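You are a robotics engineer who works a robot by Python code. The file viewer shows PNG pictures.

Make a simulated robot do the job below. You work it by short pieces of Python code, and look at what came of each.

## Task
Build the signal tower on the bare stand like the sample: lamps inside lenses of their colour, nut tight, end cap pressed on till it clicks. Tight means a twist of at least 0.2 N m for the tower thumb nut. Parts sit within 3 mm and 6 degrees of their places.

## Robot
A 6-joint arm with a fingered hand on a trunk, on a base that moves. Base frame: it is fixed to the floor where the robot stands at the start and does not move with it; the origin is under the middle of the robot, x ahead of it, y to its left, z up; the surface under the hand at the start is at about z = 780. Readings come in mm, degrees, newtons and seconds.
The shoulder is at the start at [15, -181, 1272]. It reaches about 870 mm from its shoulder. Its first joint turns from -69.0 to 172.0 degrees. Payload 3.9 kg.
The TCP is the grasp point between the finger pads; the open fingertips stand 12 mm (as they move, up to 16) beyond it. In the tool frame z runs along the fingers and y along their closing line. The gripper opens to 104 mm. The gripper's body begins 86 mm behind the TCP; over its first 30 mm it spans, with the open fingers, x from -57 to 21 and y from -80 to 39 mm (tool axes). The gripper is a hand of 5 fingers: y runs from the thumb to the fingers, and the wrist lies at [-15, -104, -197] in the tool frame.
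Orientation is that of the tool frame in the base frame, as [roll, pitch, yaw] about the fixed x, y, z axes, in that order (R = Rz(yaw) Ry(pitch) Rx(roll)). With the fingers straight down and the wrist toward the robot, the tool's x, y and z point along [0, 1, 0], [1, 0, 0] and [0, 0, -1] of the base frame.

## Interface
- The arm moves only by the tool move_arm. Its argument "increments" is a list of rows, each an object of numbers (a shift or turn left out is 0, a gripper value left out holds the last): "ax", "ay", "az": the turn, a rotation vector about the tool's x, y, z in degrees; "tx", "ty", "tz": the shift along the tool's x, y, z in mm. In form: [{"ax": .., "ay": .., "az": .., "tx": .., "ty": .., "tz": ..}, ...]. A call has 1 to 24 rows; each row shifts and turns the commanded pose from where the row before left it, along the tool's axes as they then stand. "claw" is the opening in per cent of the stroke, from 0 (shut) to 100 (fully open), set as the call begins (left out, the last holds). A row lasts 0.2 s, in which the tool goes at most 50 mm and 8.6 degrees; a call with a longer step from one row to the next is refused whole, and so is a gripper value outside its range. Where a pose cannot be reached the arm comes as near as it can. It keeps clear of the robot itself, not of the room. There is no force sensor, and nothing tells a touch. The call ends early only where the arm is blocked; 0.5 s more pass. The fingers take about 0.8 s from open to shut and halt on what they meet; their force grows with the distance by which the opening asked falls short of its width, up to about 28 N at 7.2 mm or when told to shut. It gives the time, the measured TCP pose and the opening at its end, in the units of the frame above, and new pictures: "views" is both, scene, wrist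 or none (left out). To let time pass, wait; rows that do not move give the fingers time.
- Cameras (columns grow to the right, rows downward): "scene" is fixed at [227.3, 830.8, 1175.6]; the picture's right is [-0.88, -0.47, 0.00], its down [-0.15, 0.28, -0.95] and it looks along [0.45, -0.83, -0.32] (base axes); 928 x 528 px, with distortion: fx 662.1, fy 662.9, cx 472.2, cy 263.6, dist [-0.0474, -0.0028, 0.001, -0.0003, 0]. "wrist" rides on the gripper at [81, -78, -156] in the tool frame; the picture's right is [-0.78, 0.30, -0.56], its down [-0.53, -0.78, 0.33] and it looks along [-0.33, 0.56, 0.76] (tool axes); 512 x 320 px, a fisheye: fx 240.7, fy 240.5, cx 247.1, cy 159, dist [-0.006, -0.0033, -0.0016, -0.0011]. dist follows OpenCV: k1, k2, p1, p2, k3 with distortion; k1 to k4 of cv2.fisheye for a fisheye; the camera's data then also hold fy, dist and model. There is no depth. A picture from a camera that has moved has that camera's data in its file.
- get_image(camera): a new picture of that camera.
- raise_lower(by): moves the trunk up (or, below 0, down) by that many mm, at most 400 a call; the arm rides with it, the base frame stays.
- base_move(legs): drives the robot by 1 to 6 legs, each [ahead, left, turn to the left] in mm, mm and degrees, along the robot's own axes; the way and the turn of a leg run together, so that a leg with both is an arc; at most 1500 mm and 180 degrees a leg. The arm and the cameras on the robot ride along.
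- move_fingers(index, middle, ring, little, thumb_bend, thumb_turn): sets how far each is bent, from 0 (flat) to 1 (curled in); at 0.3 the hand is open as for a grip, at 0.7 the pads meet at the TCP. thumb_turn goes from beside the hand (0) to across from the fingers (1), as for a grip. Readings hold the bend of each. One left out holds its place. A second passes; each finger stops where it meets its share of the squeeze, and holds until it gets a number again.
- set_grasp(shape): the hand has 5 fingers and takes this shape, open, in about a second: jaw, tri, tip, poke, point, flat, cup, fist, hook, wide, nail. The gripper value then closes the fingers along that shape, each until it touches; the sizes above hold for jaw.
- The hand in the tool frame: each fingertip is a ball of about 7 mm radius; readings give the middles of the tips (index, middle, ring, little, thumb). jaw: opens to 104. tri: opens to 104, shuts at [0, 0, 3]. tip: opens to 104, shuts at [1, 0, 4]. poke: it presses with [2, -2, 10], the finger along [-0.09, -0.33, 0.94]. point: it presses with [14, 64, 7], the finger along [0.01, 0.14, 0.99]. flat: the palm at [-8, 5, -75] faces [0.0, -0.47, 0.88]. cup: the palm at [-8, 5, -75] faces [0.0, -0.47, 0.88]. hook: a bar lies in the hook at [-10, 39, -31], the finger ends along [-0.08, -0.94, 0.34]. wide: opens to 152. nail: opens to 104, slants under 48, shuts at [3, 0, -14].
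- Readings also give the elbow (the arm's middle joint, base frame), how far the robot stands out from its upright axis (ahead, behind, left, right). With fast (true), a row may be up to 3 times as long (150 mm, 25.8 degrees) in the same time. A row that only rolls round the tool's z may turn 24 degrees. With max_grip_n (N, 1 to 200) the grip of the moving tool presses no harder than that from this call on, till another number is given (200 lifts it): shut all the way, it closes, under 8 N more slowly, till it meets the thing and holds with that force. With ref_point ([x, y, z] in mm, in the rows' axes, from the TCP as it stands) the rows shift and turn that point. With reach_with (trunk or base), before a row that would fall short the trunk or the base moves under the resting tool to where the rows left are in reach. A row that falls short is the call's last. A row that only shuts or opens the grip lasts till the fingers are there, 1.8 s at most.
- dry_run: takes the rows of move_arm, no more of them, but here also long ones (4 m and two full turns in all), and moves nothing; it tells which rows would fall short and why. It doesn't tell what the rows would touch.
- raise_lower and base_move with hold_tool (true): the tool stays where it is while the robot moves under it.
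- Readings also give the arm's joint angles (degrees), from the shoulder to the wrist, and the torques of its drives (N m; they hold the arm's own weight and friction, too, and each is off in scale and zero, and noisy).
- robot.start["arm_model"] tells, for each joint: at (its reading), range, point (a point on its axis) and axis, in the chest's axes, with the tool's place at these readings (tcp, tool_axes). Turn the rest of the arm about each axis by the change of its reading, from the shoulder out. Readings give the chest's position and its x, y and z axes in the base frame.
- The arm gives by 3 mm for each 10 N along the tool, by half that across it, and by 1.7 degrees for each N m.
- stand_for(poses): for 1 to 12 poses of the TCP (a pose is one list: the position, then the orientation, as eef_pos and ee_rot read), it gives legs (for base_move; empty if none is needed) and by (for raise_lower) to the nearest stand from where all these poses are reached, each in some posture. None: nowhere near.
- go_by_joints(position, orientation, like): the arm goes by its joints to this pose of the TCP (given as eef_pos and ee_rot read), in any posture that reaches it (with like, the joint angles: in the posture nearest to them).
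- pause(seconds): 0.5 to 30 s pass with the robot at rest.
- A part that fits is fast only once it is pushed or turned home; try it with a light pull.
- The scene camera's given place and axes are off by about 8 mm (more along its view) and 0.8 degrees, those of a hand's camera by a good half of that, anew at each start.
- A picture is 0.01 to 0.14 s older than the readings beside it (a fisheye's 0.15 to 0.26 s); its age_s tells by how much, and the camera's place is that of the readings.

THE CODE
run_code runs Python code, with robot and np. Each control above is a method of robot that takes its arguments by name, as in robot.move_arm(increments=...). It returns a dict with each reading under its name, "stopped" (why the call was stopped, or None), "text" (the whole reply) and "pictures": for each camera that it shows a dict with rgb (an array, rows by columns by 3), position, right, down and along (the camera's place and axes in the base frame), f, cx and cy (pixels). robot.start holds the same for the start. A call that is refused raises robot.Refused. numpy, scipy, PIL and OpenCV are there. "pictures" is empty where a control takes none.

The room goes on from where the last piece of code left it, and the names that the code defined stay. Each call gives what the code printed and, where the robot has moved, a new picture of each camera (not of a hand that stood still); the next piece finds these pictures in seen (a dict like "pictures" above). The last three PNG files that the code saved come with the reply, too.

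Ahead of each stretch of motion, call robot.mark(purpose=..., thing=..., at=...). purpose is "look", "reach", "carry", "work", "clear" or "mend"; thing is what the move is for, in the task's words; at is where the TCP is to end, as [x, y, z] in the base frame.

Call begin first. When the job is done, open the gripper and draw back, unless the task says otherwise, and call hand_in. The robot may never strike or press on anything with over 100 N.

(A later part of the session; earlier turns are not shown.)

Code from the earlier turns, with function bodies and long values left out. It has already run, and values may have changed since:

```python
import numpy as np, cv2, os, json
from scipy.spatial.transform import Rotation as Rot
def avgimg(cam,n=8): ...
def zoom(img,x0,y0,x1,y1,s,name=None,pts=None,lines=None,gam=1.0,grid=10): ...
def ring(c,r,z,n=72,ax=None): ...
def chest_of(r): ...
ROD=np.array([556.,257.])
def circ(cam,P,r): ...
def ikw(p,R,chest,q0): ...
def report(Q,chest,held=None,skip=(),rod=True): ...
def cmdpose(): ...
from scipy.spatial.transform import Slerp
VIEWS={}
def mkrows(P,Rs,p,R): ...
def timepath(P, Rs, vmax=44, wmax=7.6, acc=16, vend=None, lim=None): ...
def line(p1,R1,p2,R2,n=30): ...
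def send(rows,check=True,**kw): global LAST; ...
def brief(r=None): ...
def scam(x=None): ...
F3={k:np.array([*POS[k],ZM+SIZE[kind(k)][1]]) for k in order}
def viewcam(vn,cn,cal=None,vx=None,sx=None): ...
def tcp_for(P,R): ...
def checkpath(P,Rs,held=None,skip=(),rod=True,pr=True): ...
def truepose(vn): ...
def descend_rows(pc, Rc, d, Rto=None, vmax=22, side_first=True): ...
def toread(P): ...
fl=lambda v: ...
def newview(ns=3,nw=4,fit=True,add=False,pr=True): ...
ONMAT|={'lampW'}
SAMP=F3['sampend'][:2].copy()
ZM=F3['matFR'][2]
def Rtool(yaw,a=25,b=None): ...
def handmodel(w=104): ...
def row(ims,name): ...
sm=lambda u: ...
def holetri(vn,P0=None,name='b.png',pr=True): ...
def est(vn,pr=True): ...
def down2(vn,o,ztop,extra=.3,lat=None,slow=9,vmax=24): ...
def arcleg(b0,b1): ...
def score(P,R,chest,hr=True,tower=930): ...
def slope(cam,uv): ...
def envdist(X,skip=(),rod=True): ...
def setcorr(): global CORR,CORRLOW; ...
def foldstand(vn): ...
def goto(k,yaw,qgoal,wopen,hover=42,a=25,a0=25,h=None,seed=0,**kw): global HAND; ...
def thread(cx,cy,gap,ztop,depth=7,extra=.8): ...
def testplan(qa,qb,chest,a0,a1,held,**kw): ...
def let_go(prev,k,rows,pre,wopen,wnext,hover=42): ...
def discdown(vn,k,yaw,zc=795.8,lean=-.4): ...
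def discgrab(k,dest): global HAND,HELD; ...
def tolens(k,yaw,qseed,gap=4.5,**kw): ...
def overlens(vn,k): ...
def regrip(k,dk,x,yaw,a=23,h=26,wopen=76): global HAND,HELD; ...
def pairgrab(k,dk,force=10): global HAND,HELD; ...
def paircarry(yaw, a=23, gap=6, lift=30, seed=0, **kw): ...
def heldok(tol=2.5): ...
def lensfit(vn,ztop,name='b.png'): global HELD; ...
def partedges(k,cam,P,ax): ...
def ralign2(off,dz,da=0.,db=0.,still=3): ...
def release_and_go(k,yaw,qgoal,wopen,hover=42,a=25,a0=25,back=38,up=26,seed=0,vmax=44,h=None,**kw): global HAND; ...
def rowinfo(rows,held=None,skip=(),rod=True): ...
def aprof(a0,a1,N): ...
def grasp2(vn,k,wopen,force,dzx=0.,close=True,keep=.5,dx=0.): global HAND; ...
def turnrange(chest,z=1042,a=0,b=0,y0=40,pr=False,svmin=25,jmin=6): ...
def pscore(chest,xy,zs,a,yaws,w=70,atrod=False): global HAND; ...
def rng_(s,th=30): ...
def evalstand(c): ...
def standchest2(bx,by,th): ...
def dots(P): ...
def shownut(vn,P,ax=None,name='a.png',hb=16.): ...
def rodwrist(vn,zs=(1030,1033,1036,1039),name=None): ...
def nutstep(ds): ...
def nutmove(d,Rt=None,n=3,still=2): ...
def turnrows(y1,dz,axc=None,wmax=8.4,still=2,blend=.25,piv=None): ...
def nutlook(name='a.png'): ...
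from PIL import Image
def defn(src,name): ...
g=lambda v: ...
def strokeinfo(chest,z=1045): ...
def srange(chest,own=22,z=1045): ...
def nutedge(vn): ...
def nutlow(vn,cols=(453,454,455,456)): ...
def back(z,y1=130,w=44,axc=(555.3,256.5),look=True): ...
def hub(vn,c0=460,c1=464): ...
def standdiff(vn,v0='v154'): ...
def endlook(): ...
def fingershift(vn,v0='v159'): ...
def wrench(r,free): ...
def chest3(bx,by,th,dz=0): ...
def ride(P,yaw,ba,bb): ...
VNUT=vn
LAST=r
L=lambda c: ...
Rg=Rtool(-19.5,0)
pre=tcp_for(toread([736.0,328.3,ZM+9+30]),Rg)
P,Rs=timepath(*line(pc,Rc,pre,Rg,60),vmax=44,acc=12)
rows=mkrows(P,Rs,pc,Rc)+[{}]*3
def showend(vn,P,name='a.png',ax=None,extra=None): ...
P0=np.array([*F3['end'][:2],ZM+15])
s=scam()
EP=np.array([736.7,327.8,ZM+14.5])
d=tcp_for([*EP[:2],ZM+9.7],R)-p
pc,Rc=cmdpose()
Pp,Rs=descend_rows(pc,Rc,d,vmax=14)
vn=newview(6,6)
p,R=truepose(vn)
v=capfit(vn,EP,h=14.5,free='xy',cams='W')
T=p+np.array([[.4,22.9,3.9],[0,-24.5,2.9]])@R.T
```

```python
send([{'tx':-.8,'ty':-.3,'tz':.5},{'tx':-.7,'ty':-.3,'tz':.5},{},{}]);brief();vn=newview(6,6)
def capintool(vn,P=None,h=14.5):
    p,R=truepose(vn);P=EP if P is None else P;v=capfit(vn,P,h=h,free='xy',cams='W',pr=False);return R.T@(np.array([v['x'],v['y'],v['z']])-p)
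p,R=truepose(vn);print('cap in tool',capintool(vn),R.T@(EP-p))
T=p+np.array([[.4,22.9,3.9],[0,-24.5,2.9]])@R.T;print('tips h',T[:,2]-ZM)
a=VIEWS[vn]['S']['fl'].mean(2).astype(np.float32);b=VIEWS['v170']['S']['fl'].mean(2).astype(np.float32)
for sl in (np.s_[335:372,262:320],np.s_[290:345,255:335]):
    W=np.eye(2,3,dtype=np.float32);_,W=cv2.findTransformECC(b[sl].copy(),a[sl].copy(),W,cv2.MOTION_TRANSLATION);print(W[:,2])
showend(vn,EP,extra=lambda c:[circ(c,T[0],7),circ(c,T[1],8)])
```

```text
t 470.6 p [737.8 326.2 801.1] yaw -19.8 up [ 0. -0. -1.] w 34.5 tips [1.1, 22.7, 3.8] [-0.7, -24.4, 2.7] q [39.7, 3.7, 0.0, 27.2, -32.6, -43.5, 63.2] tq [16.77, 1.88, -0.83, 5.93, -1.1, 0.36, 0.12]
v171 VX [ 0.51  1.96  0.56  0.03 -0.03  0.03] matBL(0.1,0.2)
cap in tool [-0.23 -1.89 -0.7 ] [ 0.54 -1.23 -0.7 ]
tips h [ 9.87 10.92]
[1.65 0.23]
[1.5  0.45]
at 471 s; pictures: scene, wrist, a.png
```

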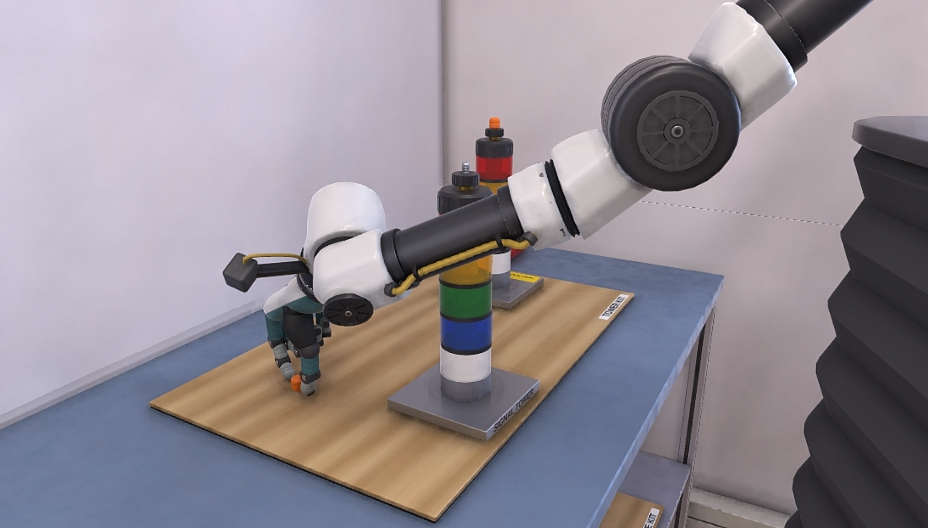

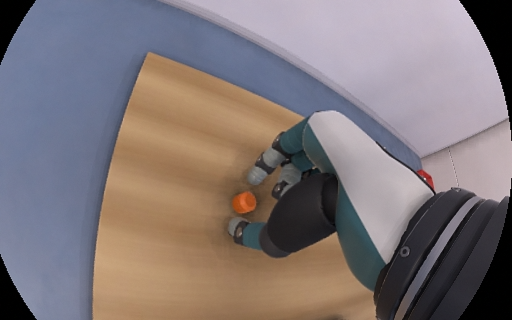

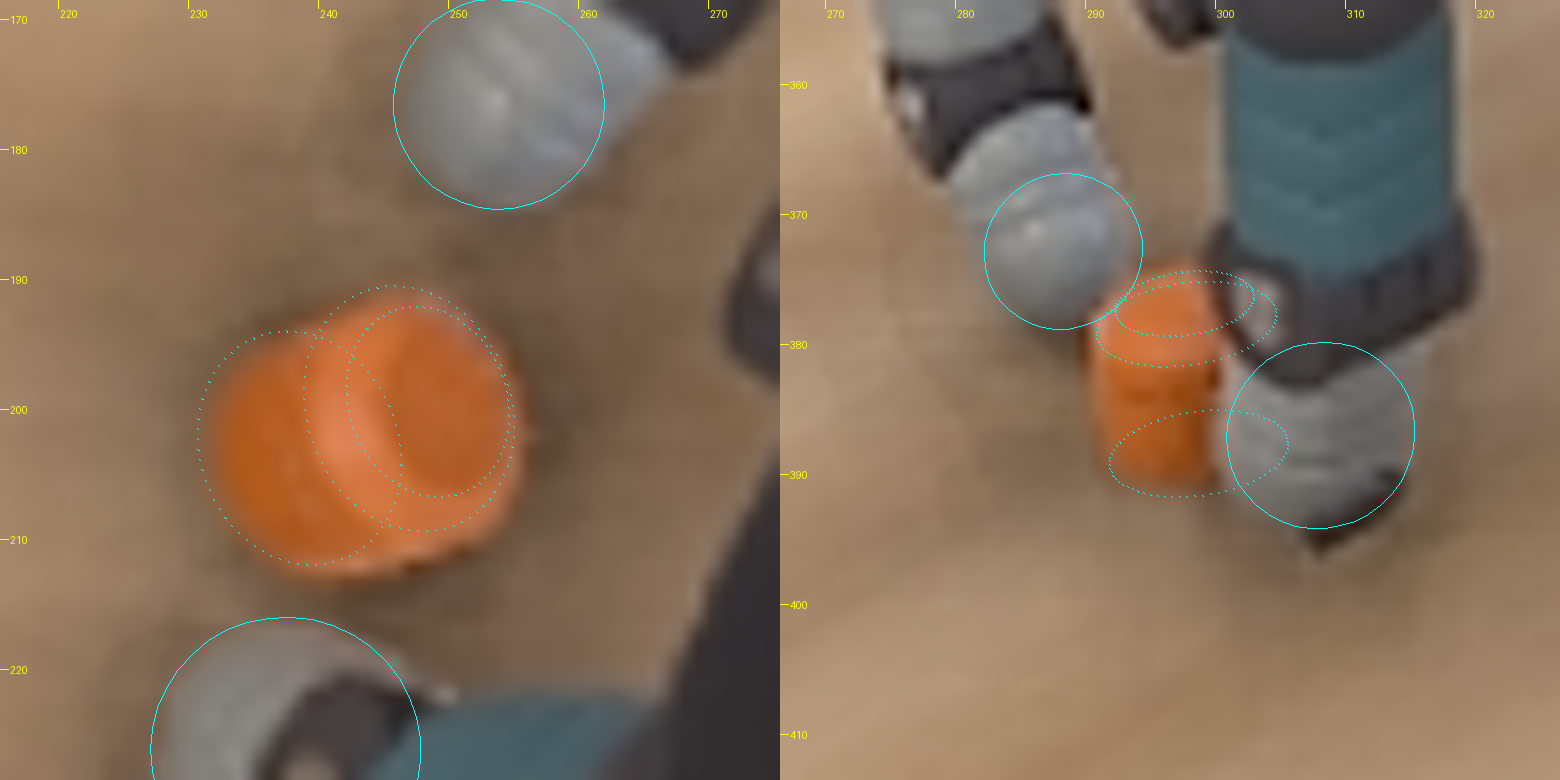

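```python
send([{'tz':.9},{},{},{},{},{}],claw=0,max_grip_n=6);brief();vn=newview(6,6)
p,R=truepose(vn);print('cap in tool',capintool(vn),R.T@(EP-p))
T=p+np.array(LAST['fingertips'])[[0,4]]@R.T;print('tips h',T[:,2]-ZM)
showend(vn,EP,extra=lambda c:[circ(c,T[0],7),circ(c,T[1],8)])
```

```text
t 472.8 p [738.1 326.2 800.7] yaw -19.7 up [ 0. -0. -1.] w 16.5 tips [1.1, 14.7, 2.6] [0.2, -12.0, 1.6] q [39.5, 3.8, 0.0, 27.4, -32.5, -43.5, 63.1] tq [17.13, 1.75, -0.95, 6.61, -0.99, 0.25, 0.07]
v172 VX [ 0.42  1.46  0.47  0.03 -0.03  0.03] matBL(0.1,0.2)
cap in tool [ 1.26  2.9  -0.93] [ 1.9  -1.05 -0.92]
tips h [10.94 12.  ]
at 473 s; pictures: scene, wrist, a.png
```

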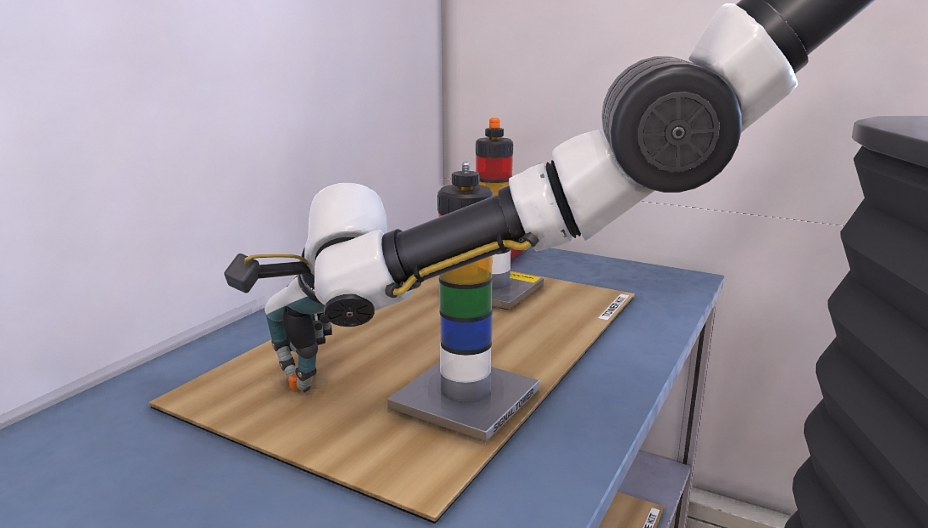

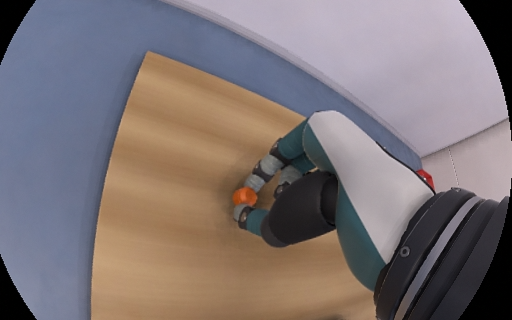

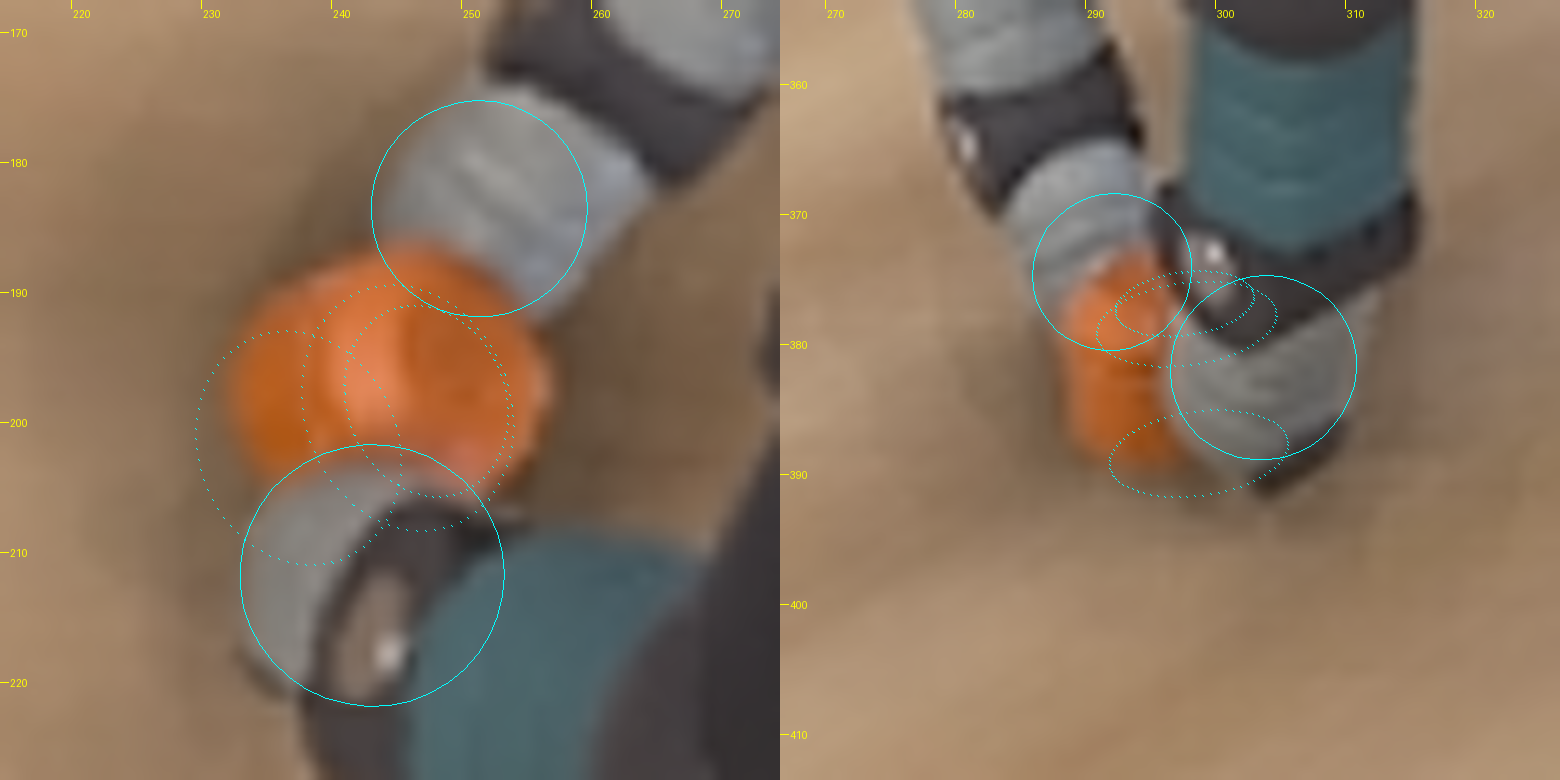

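```python
def omap(f):
    R_,G_,B_=f[...,0],f[...,1],f[...,2];return R_-G_*1.0-.55*(G_-B_)*0
ims=[]
for v_,cn,(x0,y0) in (('v171','W',(224,180)),('v172','W',(224,180)),('v171','S',(278,362)),('v172','S',(278,362))):
    f=VIEWS[v_][cn]['fl'][y0:y0+40,x0:x0+40];o=orange(f);ims.append(Image.fromarray(np.clip(o*600,0,255).astype(np.uint8)).resize((480,480),Image.BICUBIC).convert('RGB'))
row(ims,'a.png')
row([zoom(VIEWS[v_][cn]['fl'],x0,y0,x0+40,y0+40,12,gam=.9) for v_,cn,(x0,y0) in (('v171','W',(224,180)),('v172','W',(224,180)),('v171','S',(278,362)),('v172','S',(278,362)))],'b.png')
```

```text
at 473 s; pictures: a.png, b.png
```

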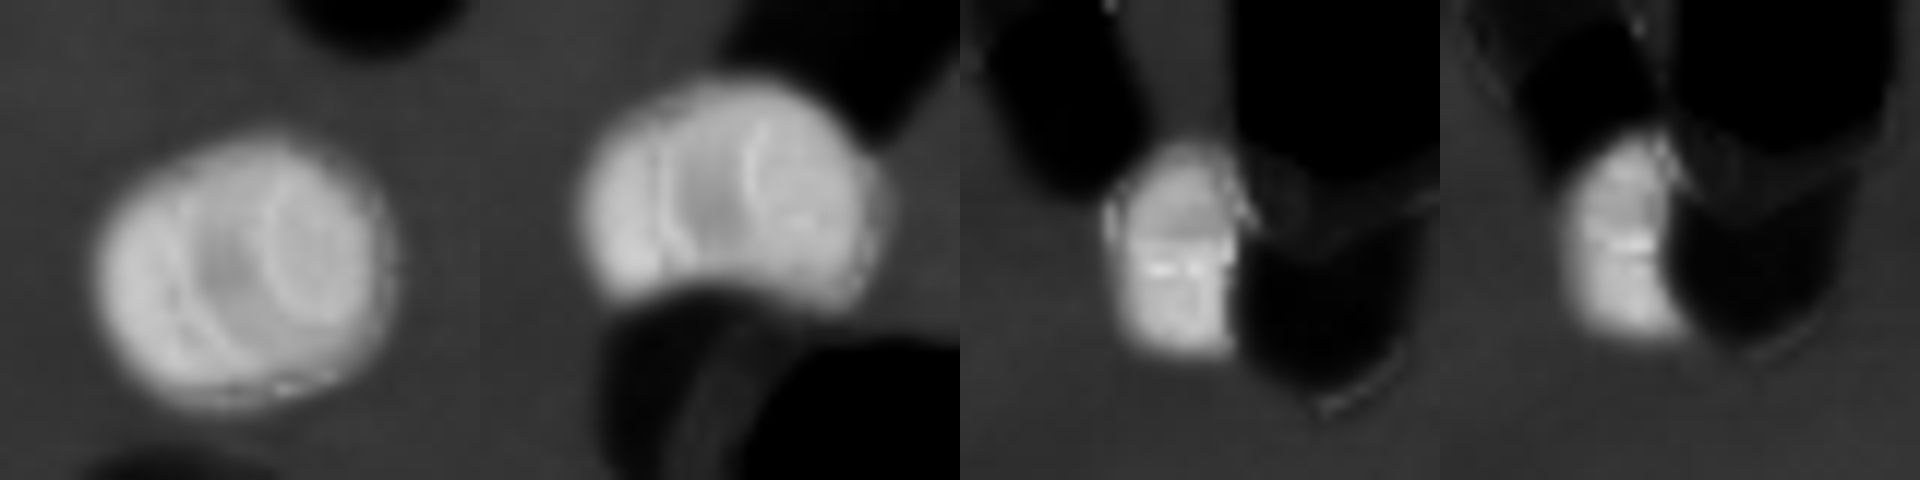

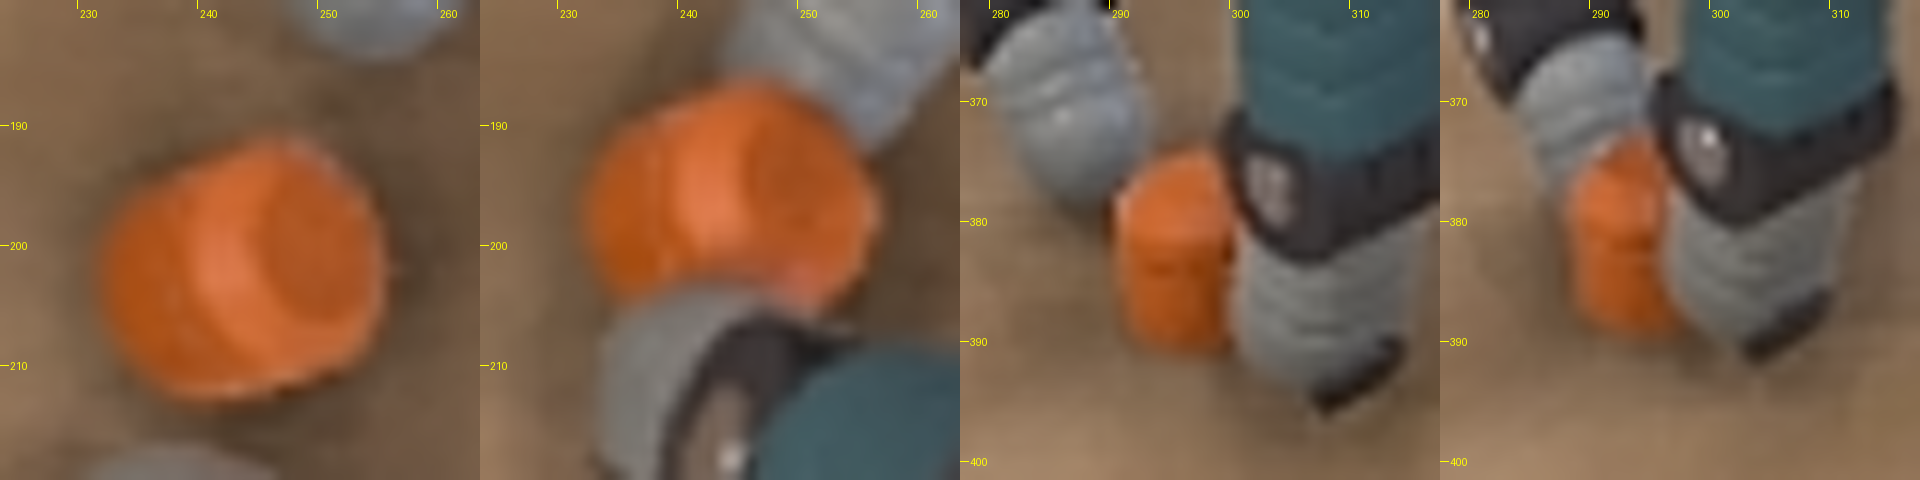

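```python
HELD={'k':'end','top':np.array([1.0,2.8,-.9]),'h':14.5};ONMAT.discard('end');HAND=handmodel(16);ch=chest_of(LAST)
ys=np.arange(10,111,10.)
for z in (1078,1058):
    q=np.array([10,35,0,115,50,-90,0.])
    for y in ys[::-1]:
        R=Rtool(y,0);q2,e=ikw(tcp_for([*ROD,z-3.7],R),R,ch,q);q=q2[0];print(z,y,q.round(),e.round(1),report(q2,ch,rod=False))
```

```text
1078 110.0 [  23.   48.    0.  107.   91. -105.  -54.] [0.] {'arm': 155, 'hand': 266, 'own': 159, 'sv': 62, 'jm': 10, 'L': 0, 'turn': 0}
1078 100.0 [ 18.  52.   0. 111.  90. -96. -45.] [0.] {'arm': 155, 'hand': 266, 'own': 169, 'sv': 55, 'jm': 19, 'L': 0, 'turn': 0}
1078 90.0 [ 13.  57.   0. 116.  88. -87. -36.] [0.] {'arm': 155, 'hand': 266, 'own': 180, 'sv': 47, 'jm': 28, 'L': 0, 'turn': 0}
1078 80.0 [  8.  61.   0. 120.  84. -78. -25.] [0.] {'arm': 155, 'hand': 266, 'own': 192, 'sv': 39, 'jm': 24, 'L': 0, 'turn': 0}
1078 70.0 [  4.  64.   0. 124.  78. -71. -13.] [0.1] {'arm': 155, 'hand': 266, 'own': 202, 'sv': 32, 'jm': 20, 'L': 0, 'turn': 0}
1078 60.0 [ -0.  66.   0. 127.  70. -67.   1.] [0.1] {'arm': 155, 'hand': 266, 'own': 207, 'sv': 26, 'jm': 17, 'L': 0, 'turn': 0}
1078 50.0 [ -2.  64.   0. 130.  60. -69.  13.] [0.] {'arm': 155, 'hand': 266, 'own': 199, 'sv': 23, 'jm': 14, 'L': 0, 'turn': 0}
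1078 40.0 [ -1.  57.   0. 132.  50. -76.  22.] [0.] {'arm': 155, 'hand': 266, 'own': 176, 'sv': 26, 'jm': 12, 'L': 0, 'turn': 0}
1078 30.0 [  2.  47.   0. 134.  39. -87.  27.] [0.] {'arm': 155, 'hand': 266, 'own': 141, 'sv': 30, 'jm': 10, 'L': 0, 'turn': 0}
1078 20.0 [  6.  36.   0. 134.  27. -97.  28.] [0.1] {'arm': 155, 'hand': 265, 'own': 102, 'sv': 34, 'jm': 10, 'L': 0, 'turn': 0}
1078 10.0 [   9.   26.    0.  132.   14. -105.   28.] [0.1] {'arm': 155, 'hand': 266, 'own': 65, 'sv': 40, 'jm': 10, 'L': 0, 'turn': 0}
1058 110.0 [  21.   46.    0.  106.   88. -104.  -56.] [0.] {'arm': 136, 'hand': 246, 'own': 153, 'sv': 64, 'jm': 11, 'L': 0, 'turn': 0}
1058 100.0 [ 16.  51.   0. 111.  88. -95. -47.] [0.] {'arm': 136, 'hand': 246, 'own': 162, 'sv': 57, 'jm': 20, 'L': 0, 'turn': 0}
1058 90.0 [ 12.  55.   0. 115.  86. -86. -38.] [0.] {'arm': 136, 'hand': 246, 'own': 173, 'sv': 50, 'jm': 29, 'L': 0, 'turn': 0}
1058 80.0 [  7.  58.   0. 119.  82. -78. -27.] [0.] {'arm': 136, 'hand': 246, 'own': 183, 'sv': 43, 'jm': 25, 'L': 0, 'turn': 0}
1058 70.0 [  2.  61.   0. 123.  75. -71. -15.] [0.1] {'arm': 136, 'hand': 246, 'own': 190, 'sv': 36, 'jm': 21, 'L': 0, 'turn': 0}
1058 60.0 [ -1.  62.   0. 126.  67. -68.  -2.] [0.1] {'arm': 136, 'hand': 246, 'own': 192, 'sv': 31, 'jm': 18, 'L': 0, 'turn': 0}
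1058 50.0 [ -3.  59.   0. 129.  57. -70.  10.] [0.] {'arm': 136, 'hand': 246, 'own': 182, 'sv': 30, 'jm': 15, 'L': 0, 'turn': 0}
1058 40.0 [ -2.  53.   0. 131.  47. -77.  19.] [0.] {'arm': 136, 'hand': 246, 'own': 160, 'sv': 31, 'jm': 13, 'L': 0, 'turn': 0}
1058 30.0 [  0.  44.   0. 132.  36. -86.  24.] [0.] {'arm': 136, 'hand': 246, 'own': 128, 'sv': 35, 'jm': 12, 'L': 0, 'turn': 0}
1058 20.0 [  4.  34.   0. 132.  25. -95.  27.] [0.1] {'arm': 136, 'hand': 245, 'own': 92, 'sv': 38, 'jm': 12, 'L': 0, 'turn': 0}
1058 10.0 [   7.   24.    0.  131.   12. -101.   27.] [0.1] {'arm': 136, 'hand': 246, 'own': 58, 'sv': 43, 'jm': 13, 'L': 0, 'turn': 0}
at 473 s; pictures: none, as the robot has not moved
```

```python
pc,Rc=cmdpose();Rt=Rtool(22,0);topw=toread(F3['rodtop']+[0,0,9+14.5]);pt=topw-Rt@HELD['top'];print(pt)
hm=np.array([[1,2.8,7,8.]])
def arc(s0,zpk,n=160):
    t=np.linspace(0,1,n);w=sm((t-s0)/(1-s0));zz=pc[2]+(zpk-pc[2])*np.sin(np.minimum(t/.78,1)*np.pi/2)-(zpk-pt[2])*sm((t-.78)/.22)
    P=np.c_[pc[:2]+np.outer(w,(pt-pc)[:2]),zz];Rs=Slerp([0,1],Rot.from_matrix([Rc,Rt]))(w).as_matrix()
    return timepath(P,Rs,vmax=44,acc=12,lim=np.where(zz<pc[2]+14,9.,99.))
for s0 in (.25,.35,.45):
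    P,Rs=arc(s0,1088);print(s0,end=' ');checkpath(P[2:-2],Rs[2:-2],hm,pr=False);Q=checkpath(P,Rs,hm)
P,Rs=arc(.38,1088);rows=mkrows(P,Rs,pc,Rc)+[{}]*3;rowinfo(rows,hm);print(robot.dry_run(increments=rows[:24])['text'][:200])
```

```text
[ 553.18  257.21 1077.49]
0.25 rows 14 ikerr 0.2 {'arm': 46, 'hand': 5, 'own': 41, 'sv': 32, 'jm': 9, 'L': 410, 'turn': 41} max dq [ 6.  8.  0. 12. 11.  7.  7.]
0.35 rows 14 ikerr 0.2 {'arm': 46, 'hand': 5, 'own': 41, 'sv': 32, 'jm': 9, 'L': 425, 'turn': 41} max dq [ 7.  8.  0. 13. 11.  8.  8.]
0.45 rows 15 ikerr 0.2 {'arm': 46, 'hand': 5, 'own': 41, 'sv': 32, 'jm': 9, 'L': 441, 'turn': 42} max dq [ 6.  8.  0. 13. 10.  7.  8.]
rows 18 ikerr 0.2 {'arm': 46, 'hand': 4, 'own': 41, 'sv': 32, 'jm': 9, 'L': 430, 'turn': 42} max dq [ 6.  8.  0. 13. 10.  7.  8.]
[737. 327. 807.] -19 [ 39.   4.   0.  30. -31. -45.  61.] arm 45(13) hand 4(40) sv 43
[737. 327. 819.] -19 [ 38.   4.   0.  35. -30. -49.  59.] arm 46(17) hand 16(40) sv 52
[737. 327. 842.] -19 [ 36.   4.   0.  43. -27. -54.  55.] arm 47(17) hand 39(40) sv 65
[737. 327. 875.] -19 [ 35.   4.   0.  52. -25. -61.  51.] arm 51(12) hand 72(14) sv 78
[737. 327. 917.] -19 [ 35.   4.   0.  60. -23. -68.  47.] arm 62(12) hand 81(14) sv 89
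[737. 327. 958.] -19 [ 36.   4.   0.  66. -22. -75.  44.] arm 78(11) hand 101(13) sv 96
[ 737.  327. 1000.] -19 [ 38.   4.   0.  71. -21. -81.  42.] arm 90(9) hand 122(11) sv 100
[ 723.  322. 1038.] -16 [ 37.   5.   0.  80. -19. -88.  36.] arm 98(9) hand 129(37) sv 106
[ 693.  311. 1064.] -10 [ 34.   7.   0.  93. -13. -94.  28.] arm 104(9) hand 103(39) sv 101
[ 661.  299. 1079.] -2 [  29.   10.    0.  104.   -6. -100.   23.] arm 112(9) hand 77(39) sv 86
[ 630.  286. 1086.] 5 [  24.   15.    0.  114.    2. -104.   20.] arm 126(9) hand 57(39) sv 69
[ 599.  275. 1088.] 12 [  18.   22.    0.  123.   12. -105.   21.] arm 149(9) hand 31(39) sv 53
[ 575.  266. 1084.] 17 [  12.   29.    0.  129.   22. -102.   24.] arm 155(18) hand 17(39) sv 42
[ 560.  260. 1080.] 20 [  7.  36.   0. 133.  28. -98.  28.] arm 155(18) hand 9(40) sv 35
[ 553.  257. 1077.] 22 [  4.  40.   0. 135.  31. -94.  30.] arm 155(18) hand 6(40) sv 31
every row is in reach
fingertips at the last pose, as now bent (base frame): [[566.0, 263.0, 1075.0], [552.0, 248.0, 1132.0], [556.0, 231.0, 1140.0], [559.0, 221.0, 1146.0], [542.0, 253.0, 1076.0]]
at 473 s; pictures: scene, wrist
```

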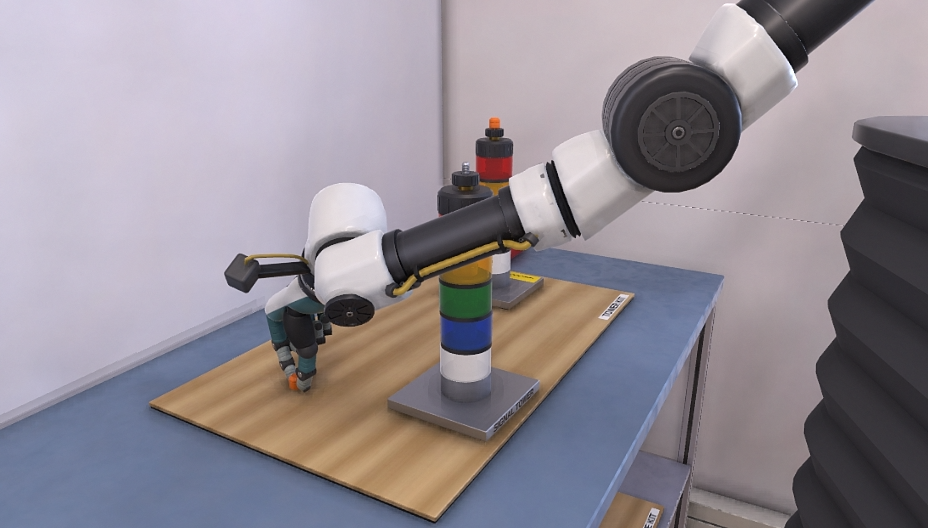

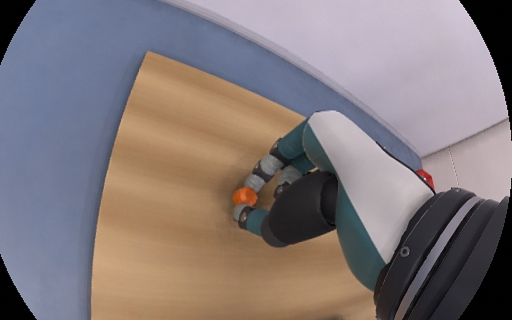

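```python
def capcen(f):
    o=orange(f[175:220,222:268]);w=np.clip((o-.18)/.08,0,1);yy,xx=np.mgrid[175:220,222:268];return np.array([(w*xx).sum()/w.sum(),(w*yy).sum()/w.sum(),w.sum()]).round(2)
c0=capcen(VIEWS['v172']['W']['fl'])
robot.mark(purpose='carry',thing='end cap',at=fl(pt))
send(rows[:1],check=False,claw=0,max_grip_n=9);c1=capcen(avgimg('wrist',1)['fl']);print(c0,c1,LAST['grip_width'])
if np.abs(c1-c0)[:2].max()<1.6 and LAST['grip_width']>10:
    send(rows[1:],check=False);brief()
vn=newview(8,8);print(capcen(VIEWS[vn]['W']['fl']))
p,R=truepose(vn);CP=p+R@HELD['top'];print('cap top - rod top',CP-F3['rodtop'])
showend(vn,CP,extra=lambda c:[(c.proj(ring(F3['rodtop'],3.5,0)),(255,0,255))])
```

```text
[244.33 195.94 306.29] [244.21 195.43 293.13] 13.8
t 477.8 p [ 552.5  255.9 1079.4] yaw 21.6 up [ 0.    0.01 -1.  ] w 13.5 tips [0.9, 14.5, 4.2] [0.2, -10.5, 3.3] q [3.8, 39.7, 0.0, 134.9, 30.1, -94.7, 29.9] tq [8.03, 7.74, -1.08, 4.85, -0.97, 0.44, 0.02]
v173 VX [ 0.29 -0.22 -0.2  -0.01 -0.   -0.08] stc2(0.7,-0.1) stc3(-0.3,-0.0) stc4(-0.2,0.3) matBR(0.0,-0.3) matFL(0.2,0.2) matBL(-0.2,-0.3)
[244.19 195.45 278.87]
cap top - rod top [-0.19 -0.41 26.21]
at 478 s; pictures: scene, wrist, a.png
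```

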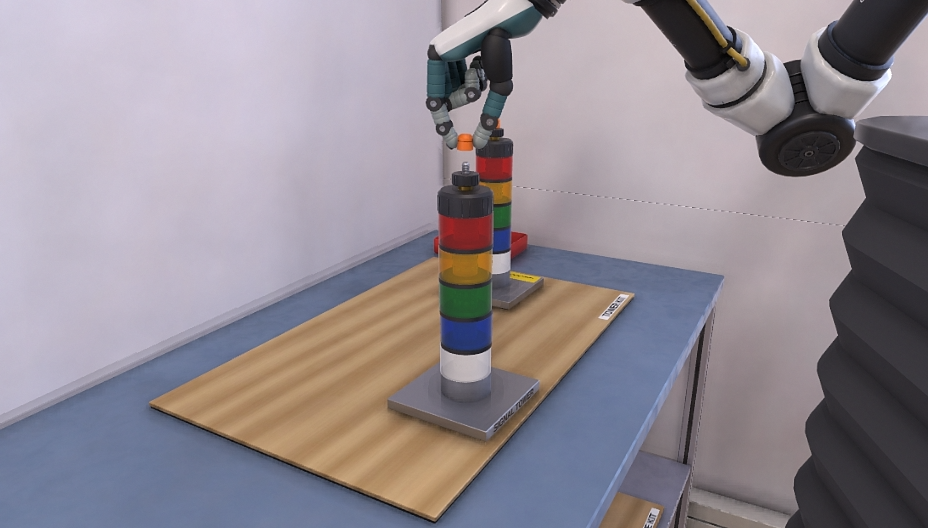

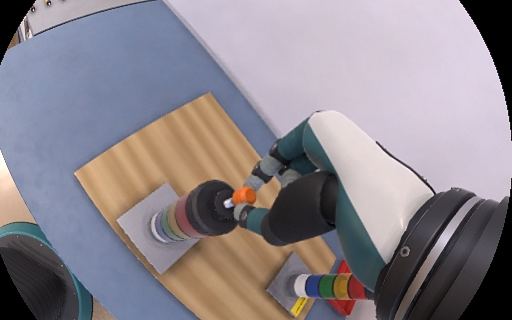

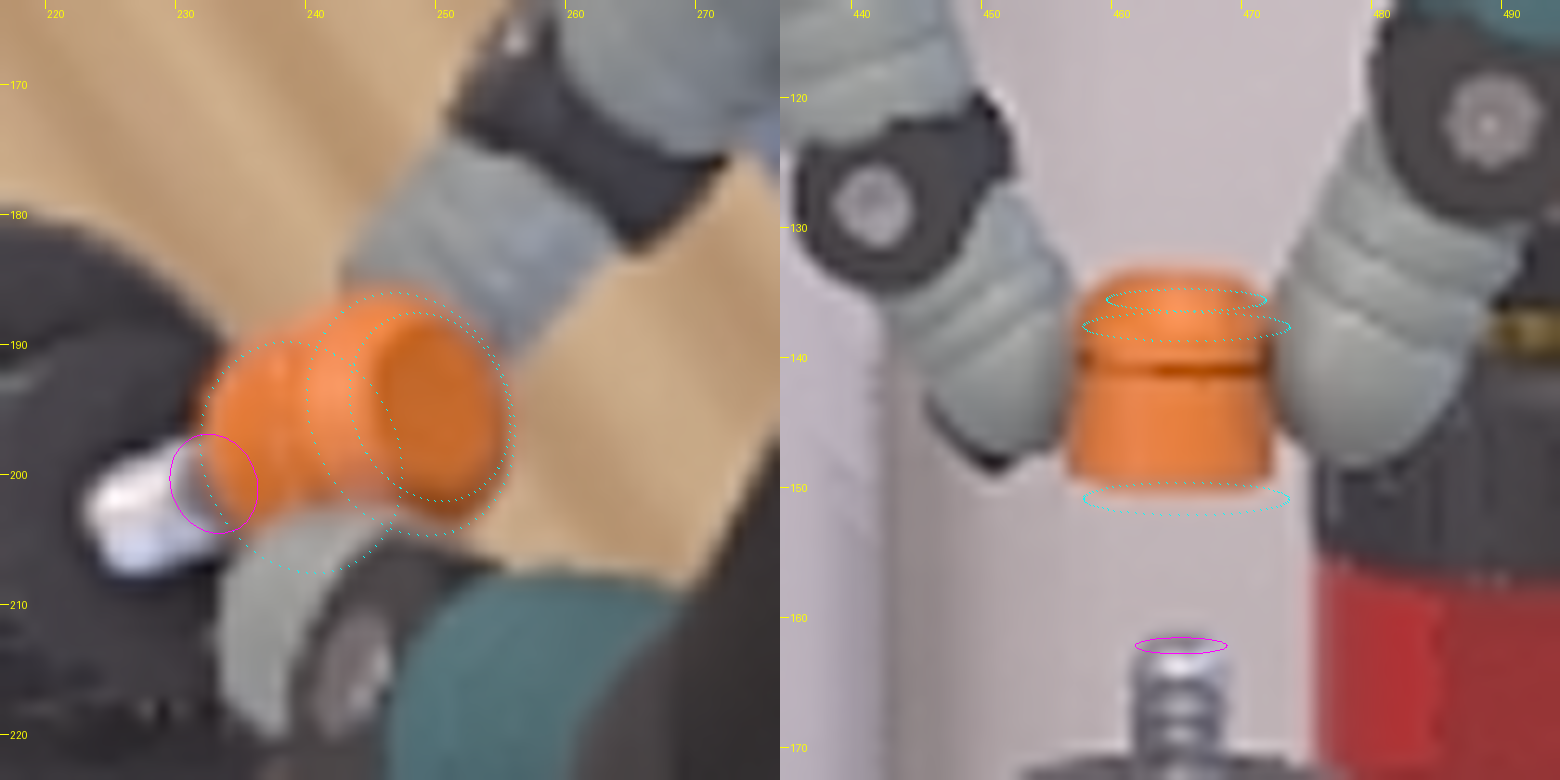

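```python
defn('''def capfit2(vn,P0,r=7.9,h=14.5,free='xyzab',t0=(0,0),tprior=5.,zcut=None,pr=True):
    p,R=truepose(vn);T=p+np.array(VIEWS[vn]['r']['fingertips'])[[0,4]]@R.T;D=[]
    for cn in 'SW':
        c=viewcam(vn,cn);u=c.proj(np.array(P0)-[0,0,h/2]);x0,y0=int(u[0])-20,int(u[1])-20;f=VIEWS[vn][cn]['fl'][y0:y0+41,x0:x0+41]
        o=(f[...,0]-f[...,1]);m=capmask(c,np.array(P0),axm(np.array(t0,float)),capprof(r,h,3),x0,y0,41,41);ok=cv2.dilate((m>.5).astype(np.uint8),np.ones((7,7),np.uint8))>0
        yy,xx=np.mgrid[y0:y0+41,x0:x0+41]
        if cn=='W':
            ok&=np.hypot(xx-243.5,yy-212.5)>12.2;ok&=~((xx>243)&(yy>203.5));o=np.maximum(o,30)
        else: o=np.maximum(o,14)
        D.append((c,x0,y0,o,ok))
    v0=dict(zip('xyzrhab',[*P0,r,h,*t0]))
    def un(x): v=dict(v0);v.update({k:v0[k]+d for k,d in zip(free,x)});return v
    def res(x):
        v=un(x);out=[]
        for c,x0,y0,o,ok in D:
            m=capmask(c,np.array([v['x'],v['y'],v['z']]),axm(np.array([v['a'],v['b']],float)),capprof(v['r'],v['h'],3),x0,y0,41,41)[ok];A=np.c_[m,np.ones(len(m))];k=np.linalg.lstsq(A,o[ok],rcond=None)[0];out.append((A@k-o[ok])/max(k[0],20))
        return np.sum(np.concatenate(out)**2)+.3*(v['a']**2+v['b']**2)/tprior**2
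    n=len(free);x=np.zeros(n)
    for s in (.8,.3):x=minimize(res,x,method='Nelder-Mead',options=dict(initial_simplex=x+np.vstack([np.zeros(n),np.diag([s*(3 if k in 'ab' else 1) for k in free])]),xatol=.02,fatol=1e-3)).x
    v=un(x);top=np.array([v['x'],v['y'],v['z']]);ax=axm(np.array([v['a'],v['b']],float));bot=top-ax[:,2]*v['h'];Rh=Rtool(float(yawof(R)),0)
    if pr:print(vn,'top-rod',top-F3['rodtop'],'bot-rod',bot-F3['rodtop'],'bot in hand axes',Rh.T@(bot-F3['rodtop']),'axis',np.degrees(Rh.T@ax[:,2])[:2],'r %.2f h %.2f'%(v['r'],v['h']),'tool',R.T@(top-p),'res %.1f'%res(x))
    return top,ax,v
''','capfit2')
top,ax,v=capfit2(vn,CP+[0,0,1.5],free='xyzabrh')
top,ax,v=capfit2(vn,CP+[0,0,1.5],free='xyzab',r=v['r'],h=v['h']);CR,CHh=v['r'],v['h']
def showend2(vn,P,ax,name='a.png'):
    c=viewcam(vn,'W');u=c.proj(P);s=scam();us=s.proj(P);L=lambda c:sum([dots(c.proj(ring(P,r,dz,ax=ax))) for r,dz in ((CR-3,0),(CR,-3),(CR-.2,-CHh))],[])+[(c.proj(ring(F3['rodtop'],r,dz)),(255,0,255)) for r,dz in ((3.5,0),(4,-11),(13.3,-11.5))]
    row([zoom(VIEWS[vn]['W']['fl'],u[0]-42,u[1]-22,u[0]+14,u[1]+28,16,lines=L(c),gam=.65),zoom(VIEWS[vn]['S']['fl'],us[0]-25,us[1]-7,us[0]+25,us[1]+43,16,lines=L(s),gam=.8)],name)
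showend2(vn,top,ax)
s=scam();us=s.proj(np.array([*SAMP,1054]));L=[s.proj(ring(np.array([*SAMP,z]),r,0)) for z,r in ((1061.5,CR-3),(1061.5-CHh,CR),(1044.5,13.3))]
zoom(VIEWS[VNUT]['S']['fl'],us[0]-16,us[1]-12,us[0]+16,us[1]+20,24,'b.png',lines=sum([dots(l) for l in L],[]),gam=.7)
```

```text
v173 top-rod [-0.38  0.7  27.68] bot-rod [-0.25  1.64 12.69] bot in hand axes [  1.61   0.37 -12.69] axis [-3.13 -1.76] r 6.85 h 15.03 tool [ 2.1   3.05 -2.37] res 15.2
v173 top-rod [-0.42  0.71 27.76] bot-rod [-0.26  1.67 12.76] bot in hand axes [  1.65   0.37 -12.76] axis [-3.19 -1.9 ] r 6.85 h 15.03 tool [ 2.12  3.01 -2.44] res 15.2
at 478 s; pictures: a.png, b.png
```

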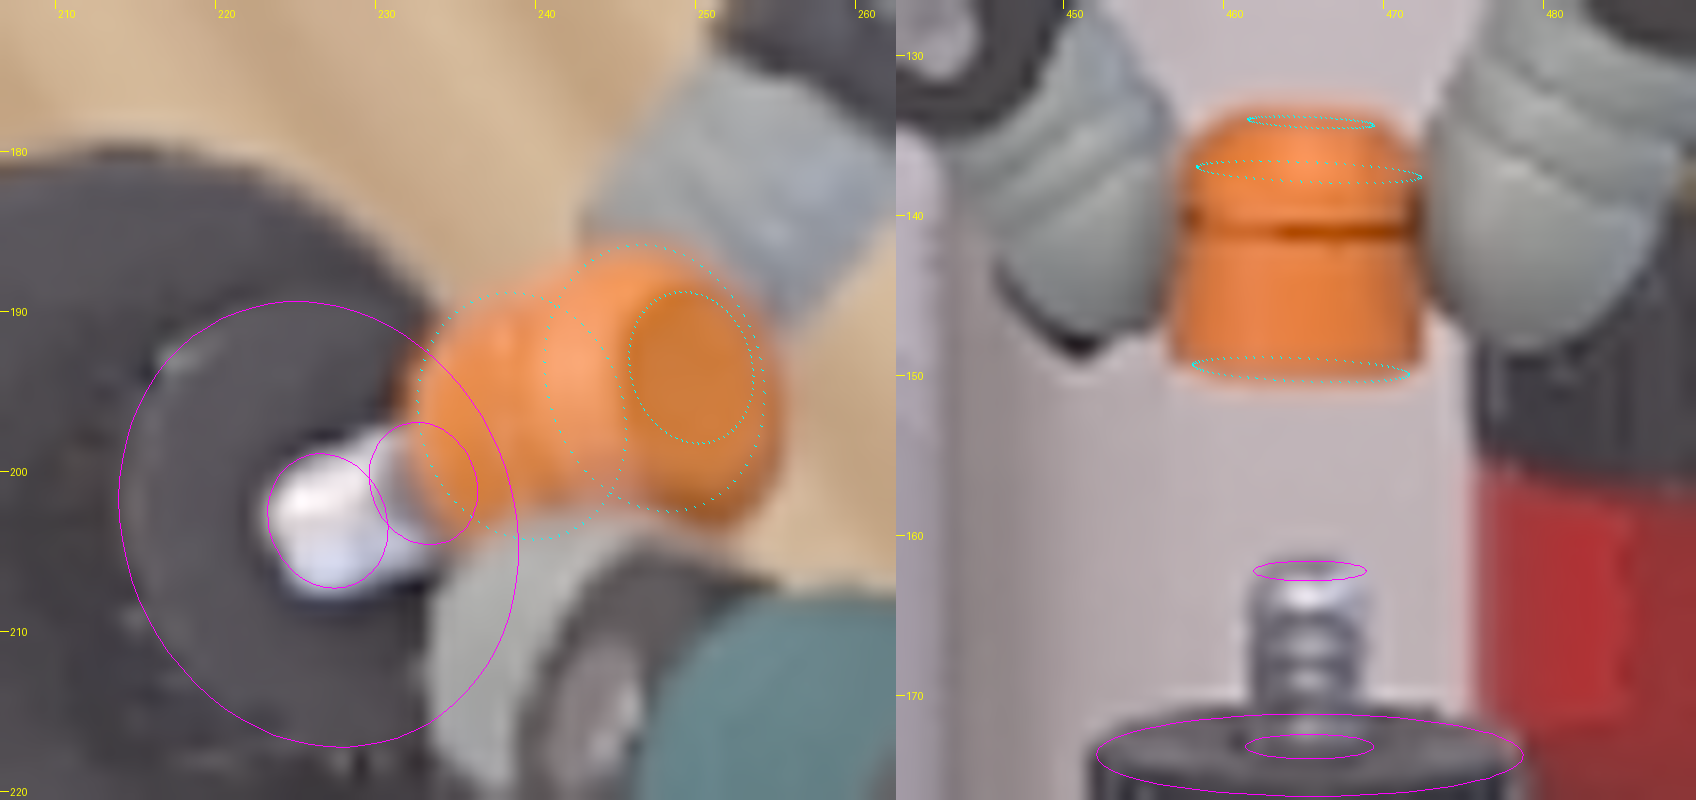

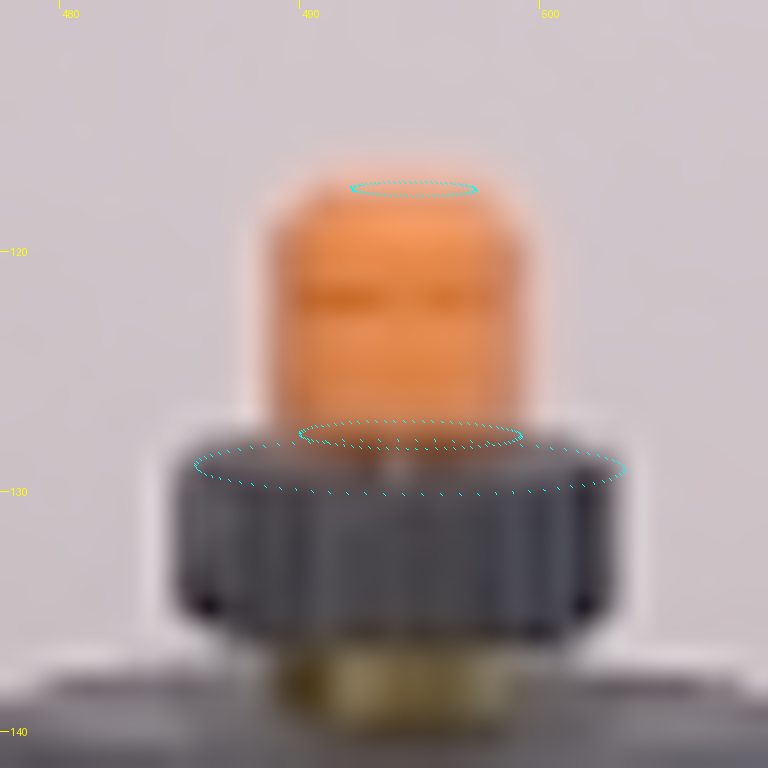

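```python
from scipy.optimize import least_squares
def tri2(vn,us,uw):
    s=scam();w=viewcam(vn,'W');o=least_squares(lambda P:np.r_[s.proj(P)-us,w.proj(P)-uw],F3['rodtop']+[0,0,20]);return o.x,o.fun.round(2)
CR,CHh=7.9,15.3
p,R=truepose(vn);Rh=Rtool(22,0)
tp_,e1=tri2(vn,(465.2,133.7),(250.2,194.9));bt_,e2=tri2(vn,(464.55,149.2),(239.3,197.6))
print('top',Rh.T@(tp_-F3['rodtop']),e1,'bot',Rh.T@(bt_-F3['rodtop']),e2,R.T@(tp_-p),R.T@(bt_-p))
top,ax,v=capfit2(vn,tp_,free='xyzab',r=CR,h=CHh)
a_=(tp_-bt_)/np.linalg.norm(tp_-bt_);axt=Rot.align_vectors([a_],[[0,0,1.]])[0].as_matrix()
showend2(vn,tp_,axt);print(R[2],cmdpose()[0]-p)
```

```text
top [ -0.11  -0.44 -27.73] [ 0.67  0.35  0.3  -0.55] bot [  1.14   0.07 -12.77] [ 0.63  0.31  0.29 -0.54] [ 1.2   2.69 -2.41] [ 2.44  3.14 12.54]
v173 top-rod [-1.1   0.3  27.74] bot-rod [ 0.39  0.92 12.52] bot in hand axes [  0.71   0.7  -12.52] axis [-0.07 -6.05] r 7.90 h 15.30 tool [ 2.    2.22 -2.43] res 31.0
[ 0.  0. -1.] [ 0.76  1.92 -2.07]
at 478 s; pictures: scene, wrist, a.png
```

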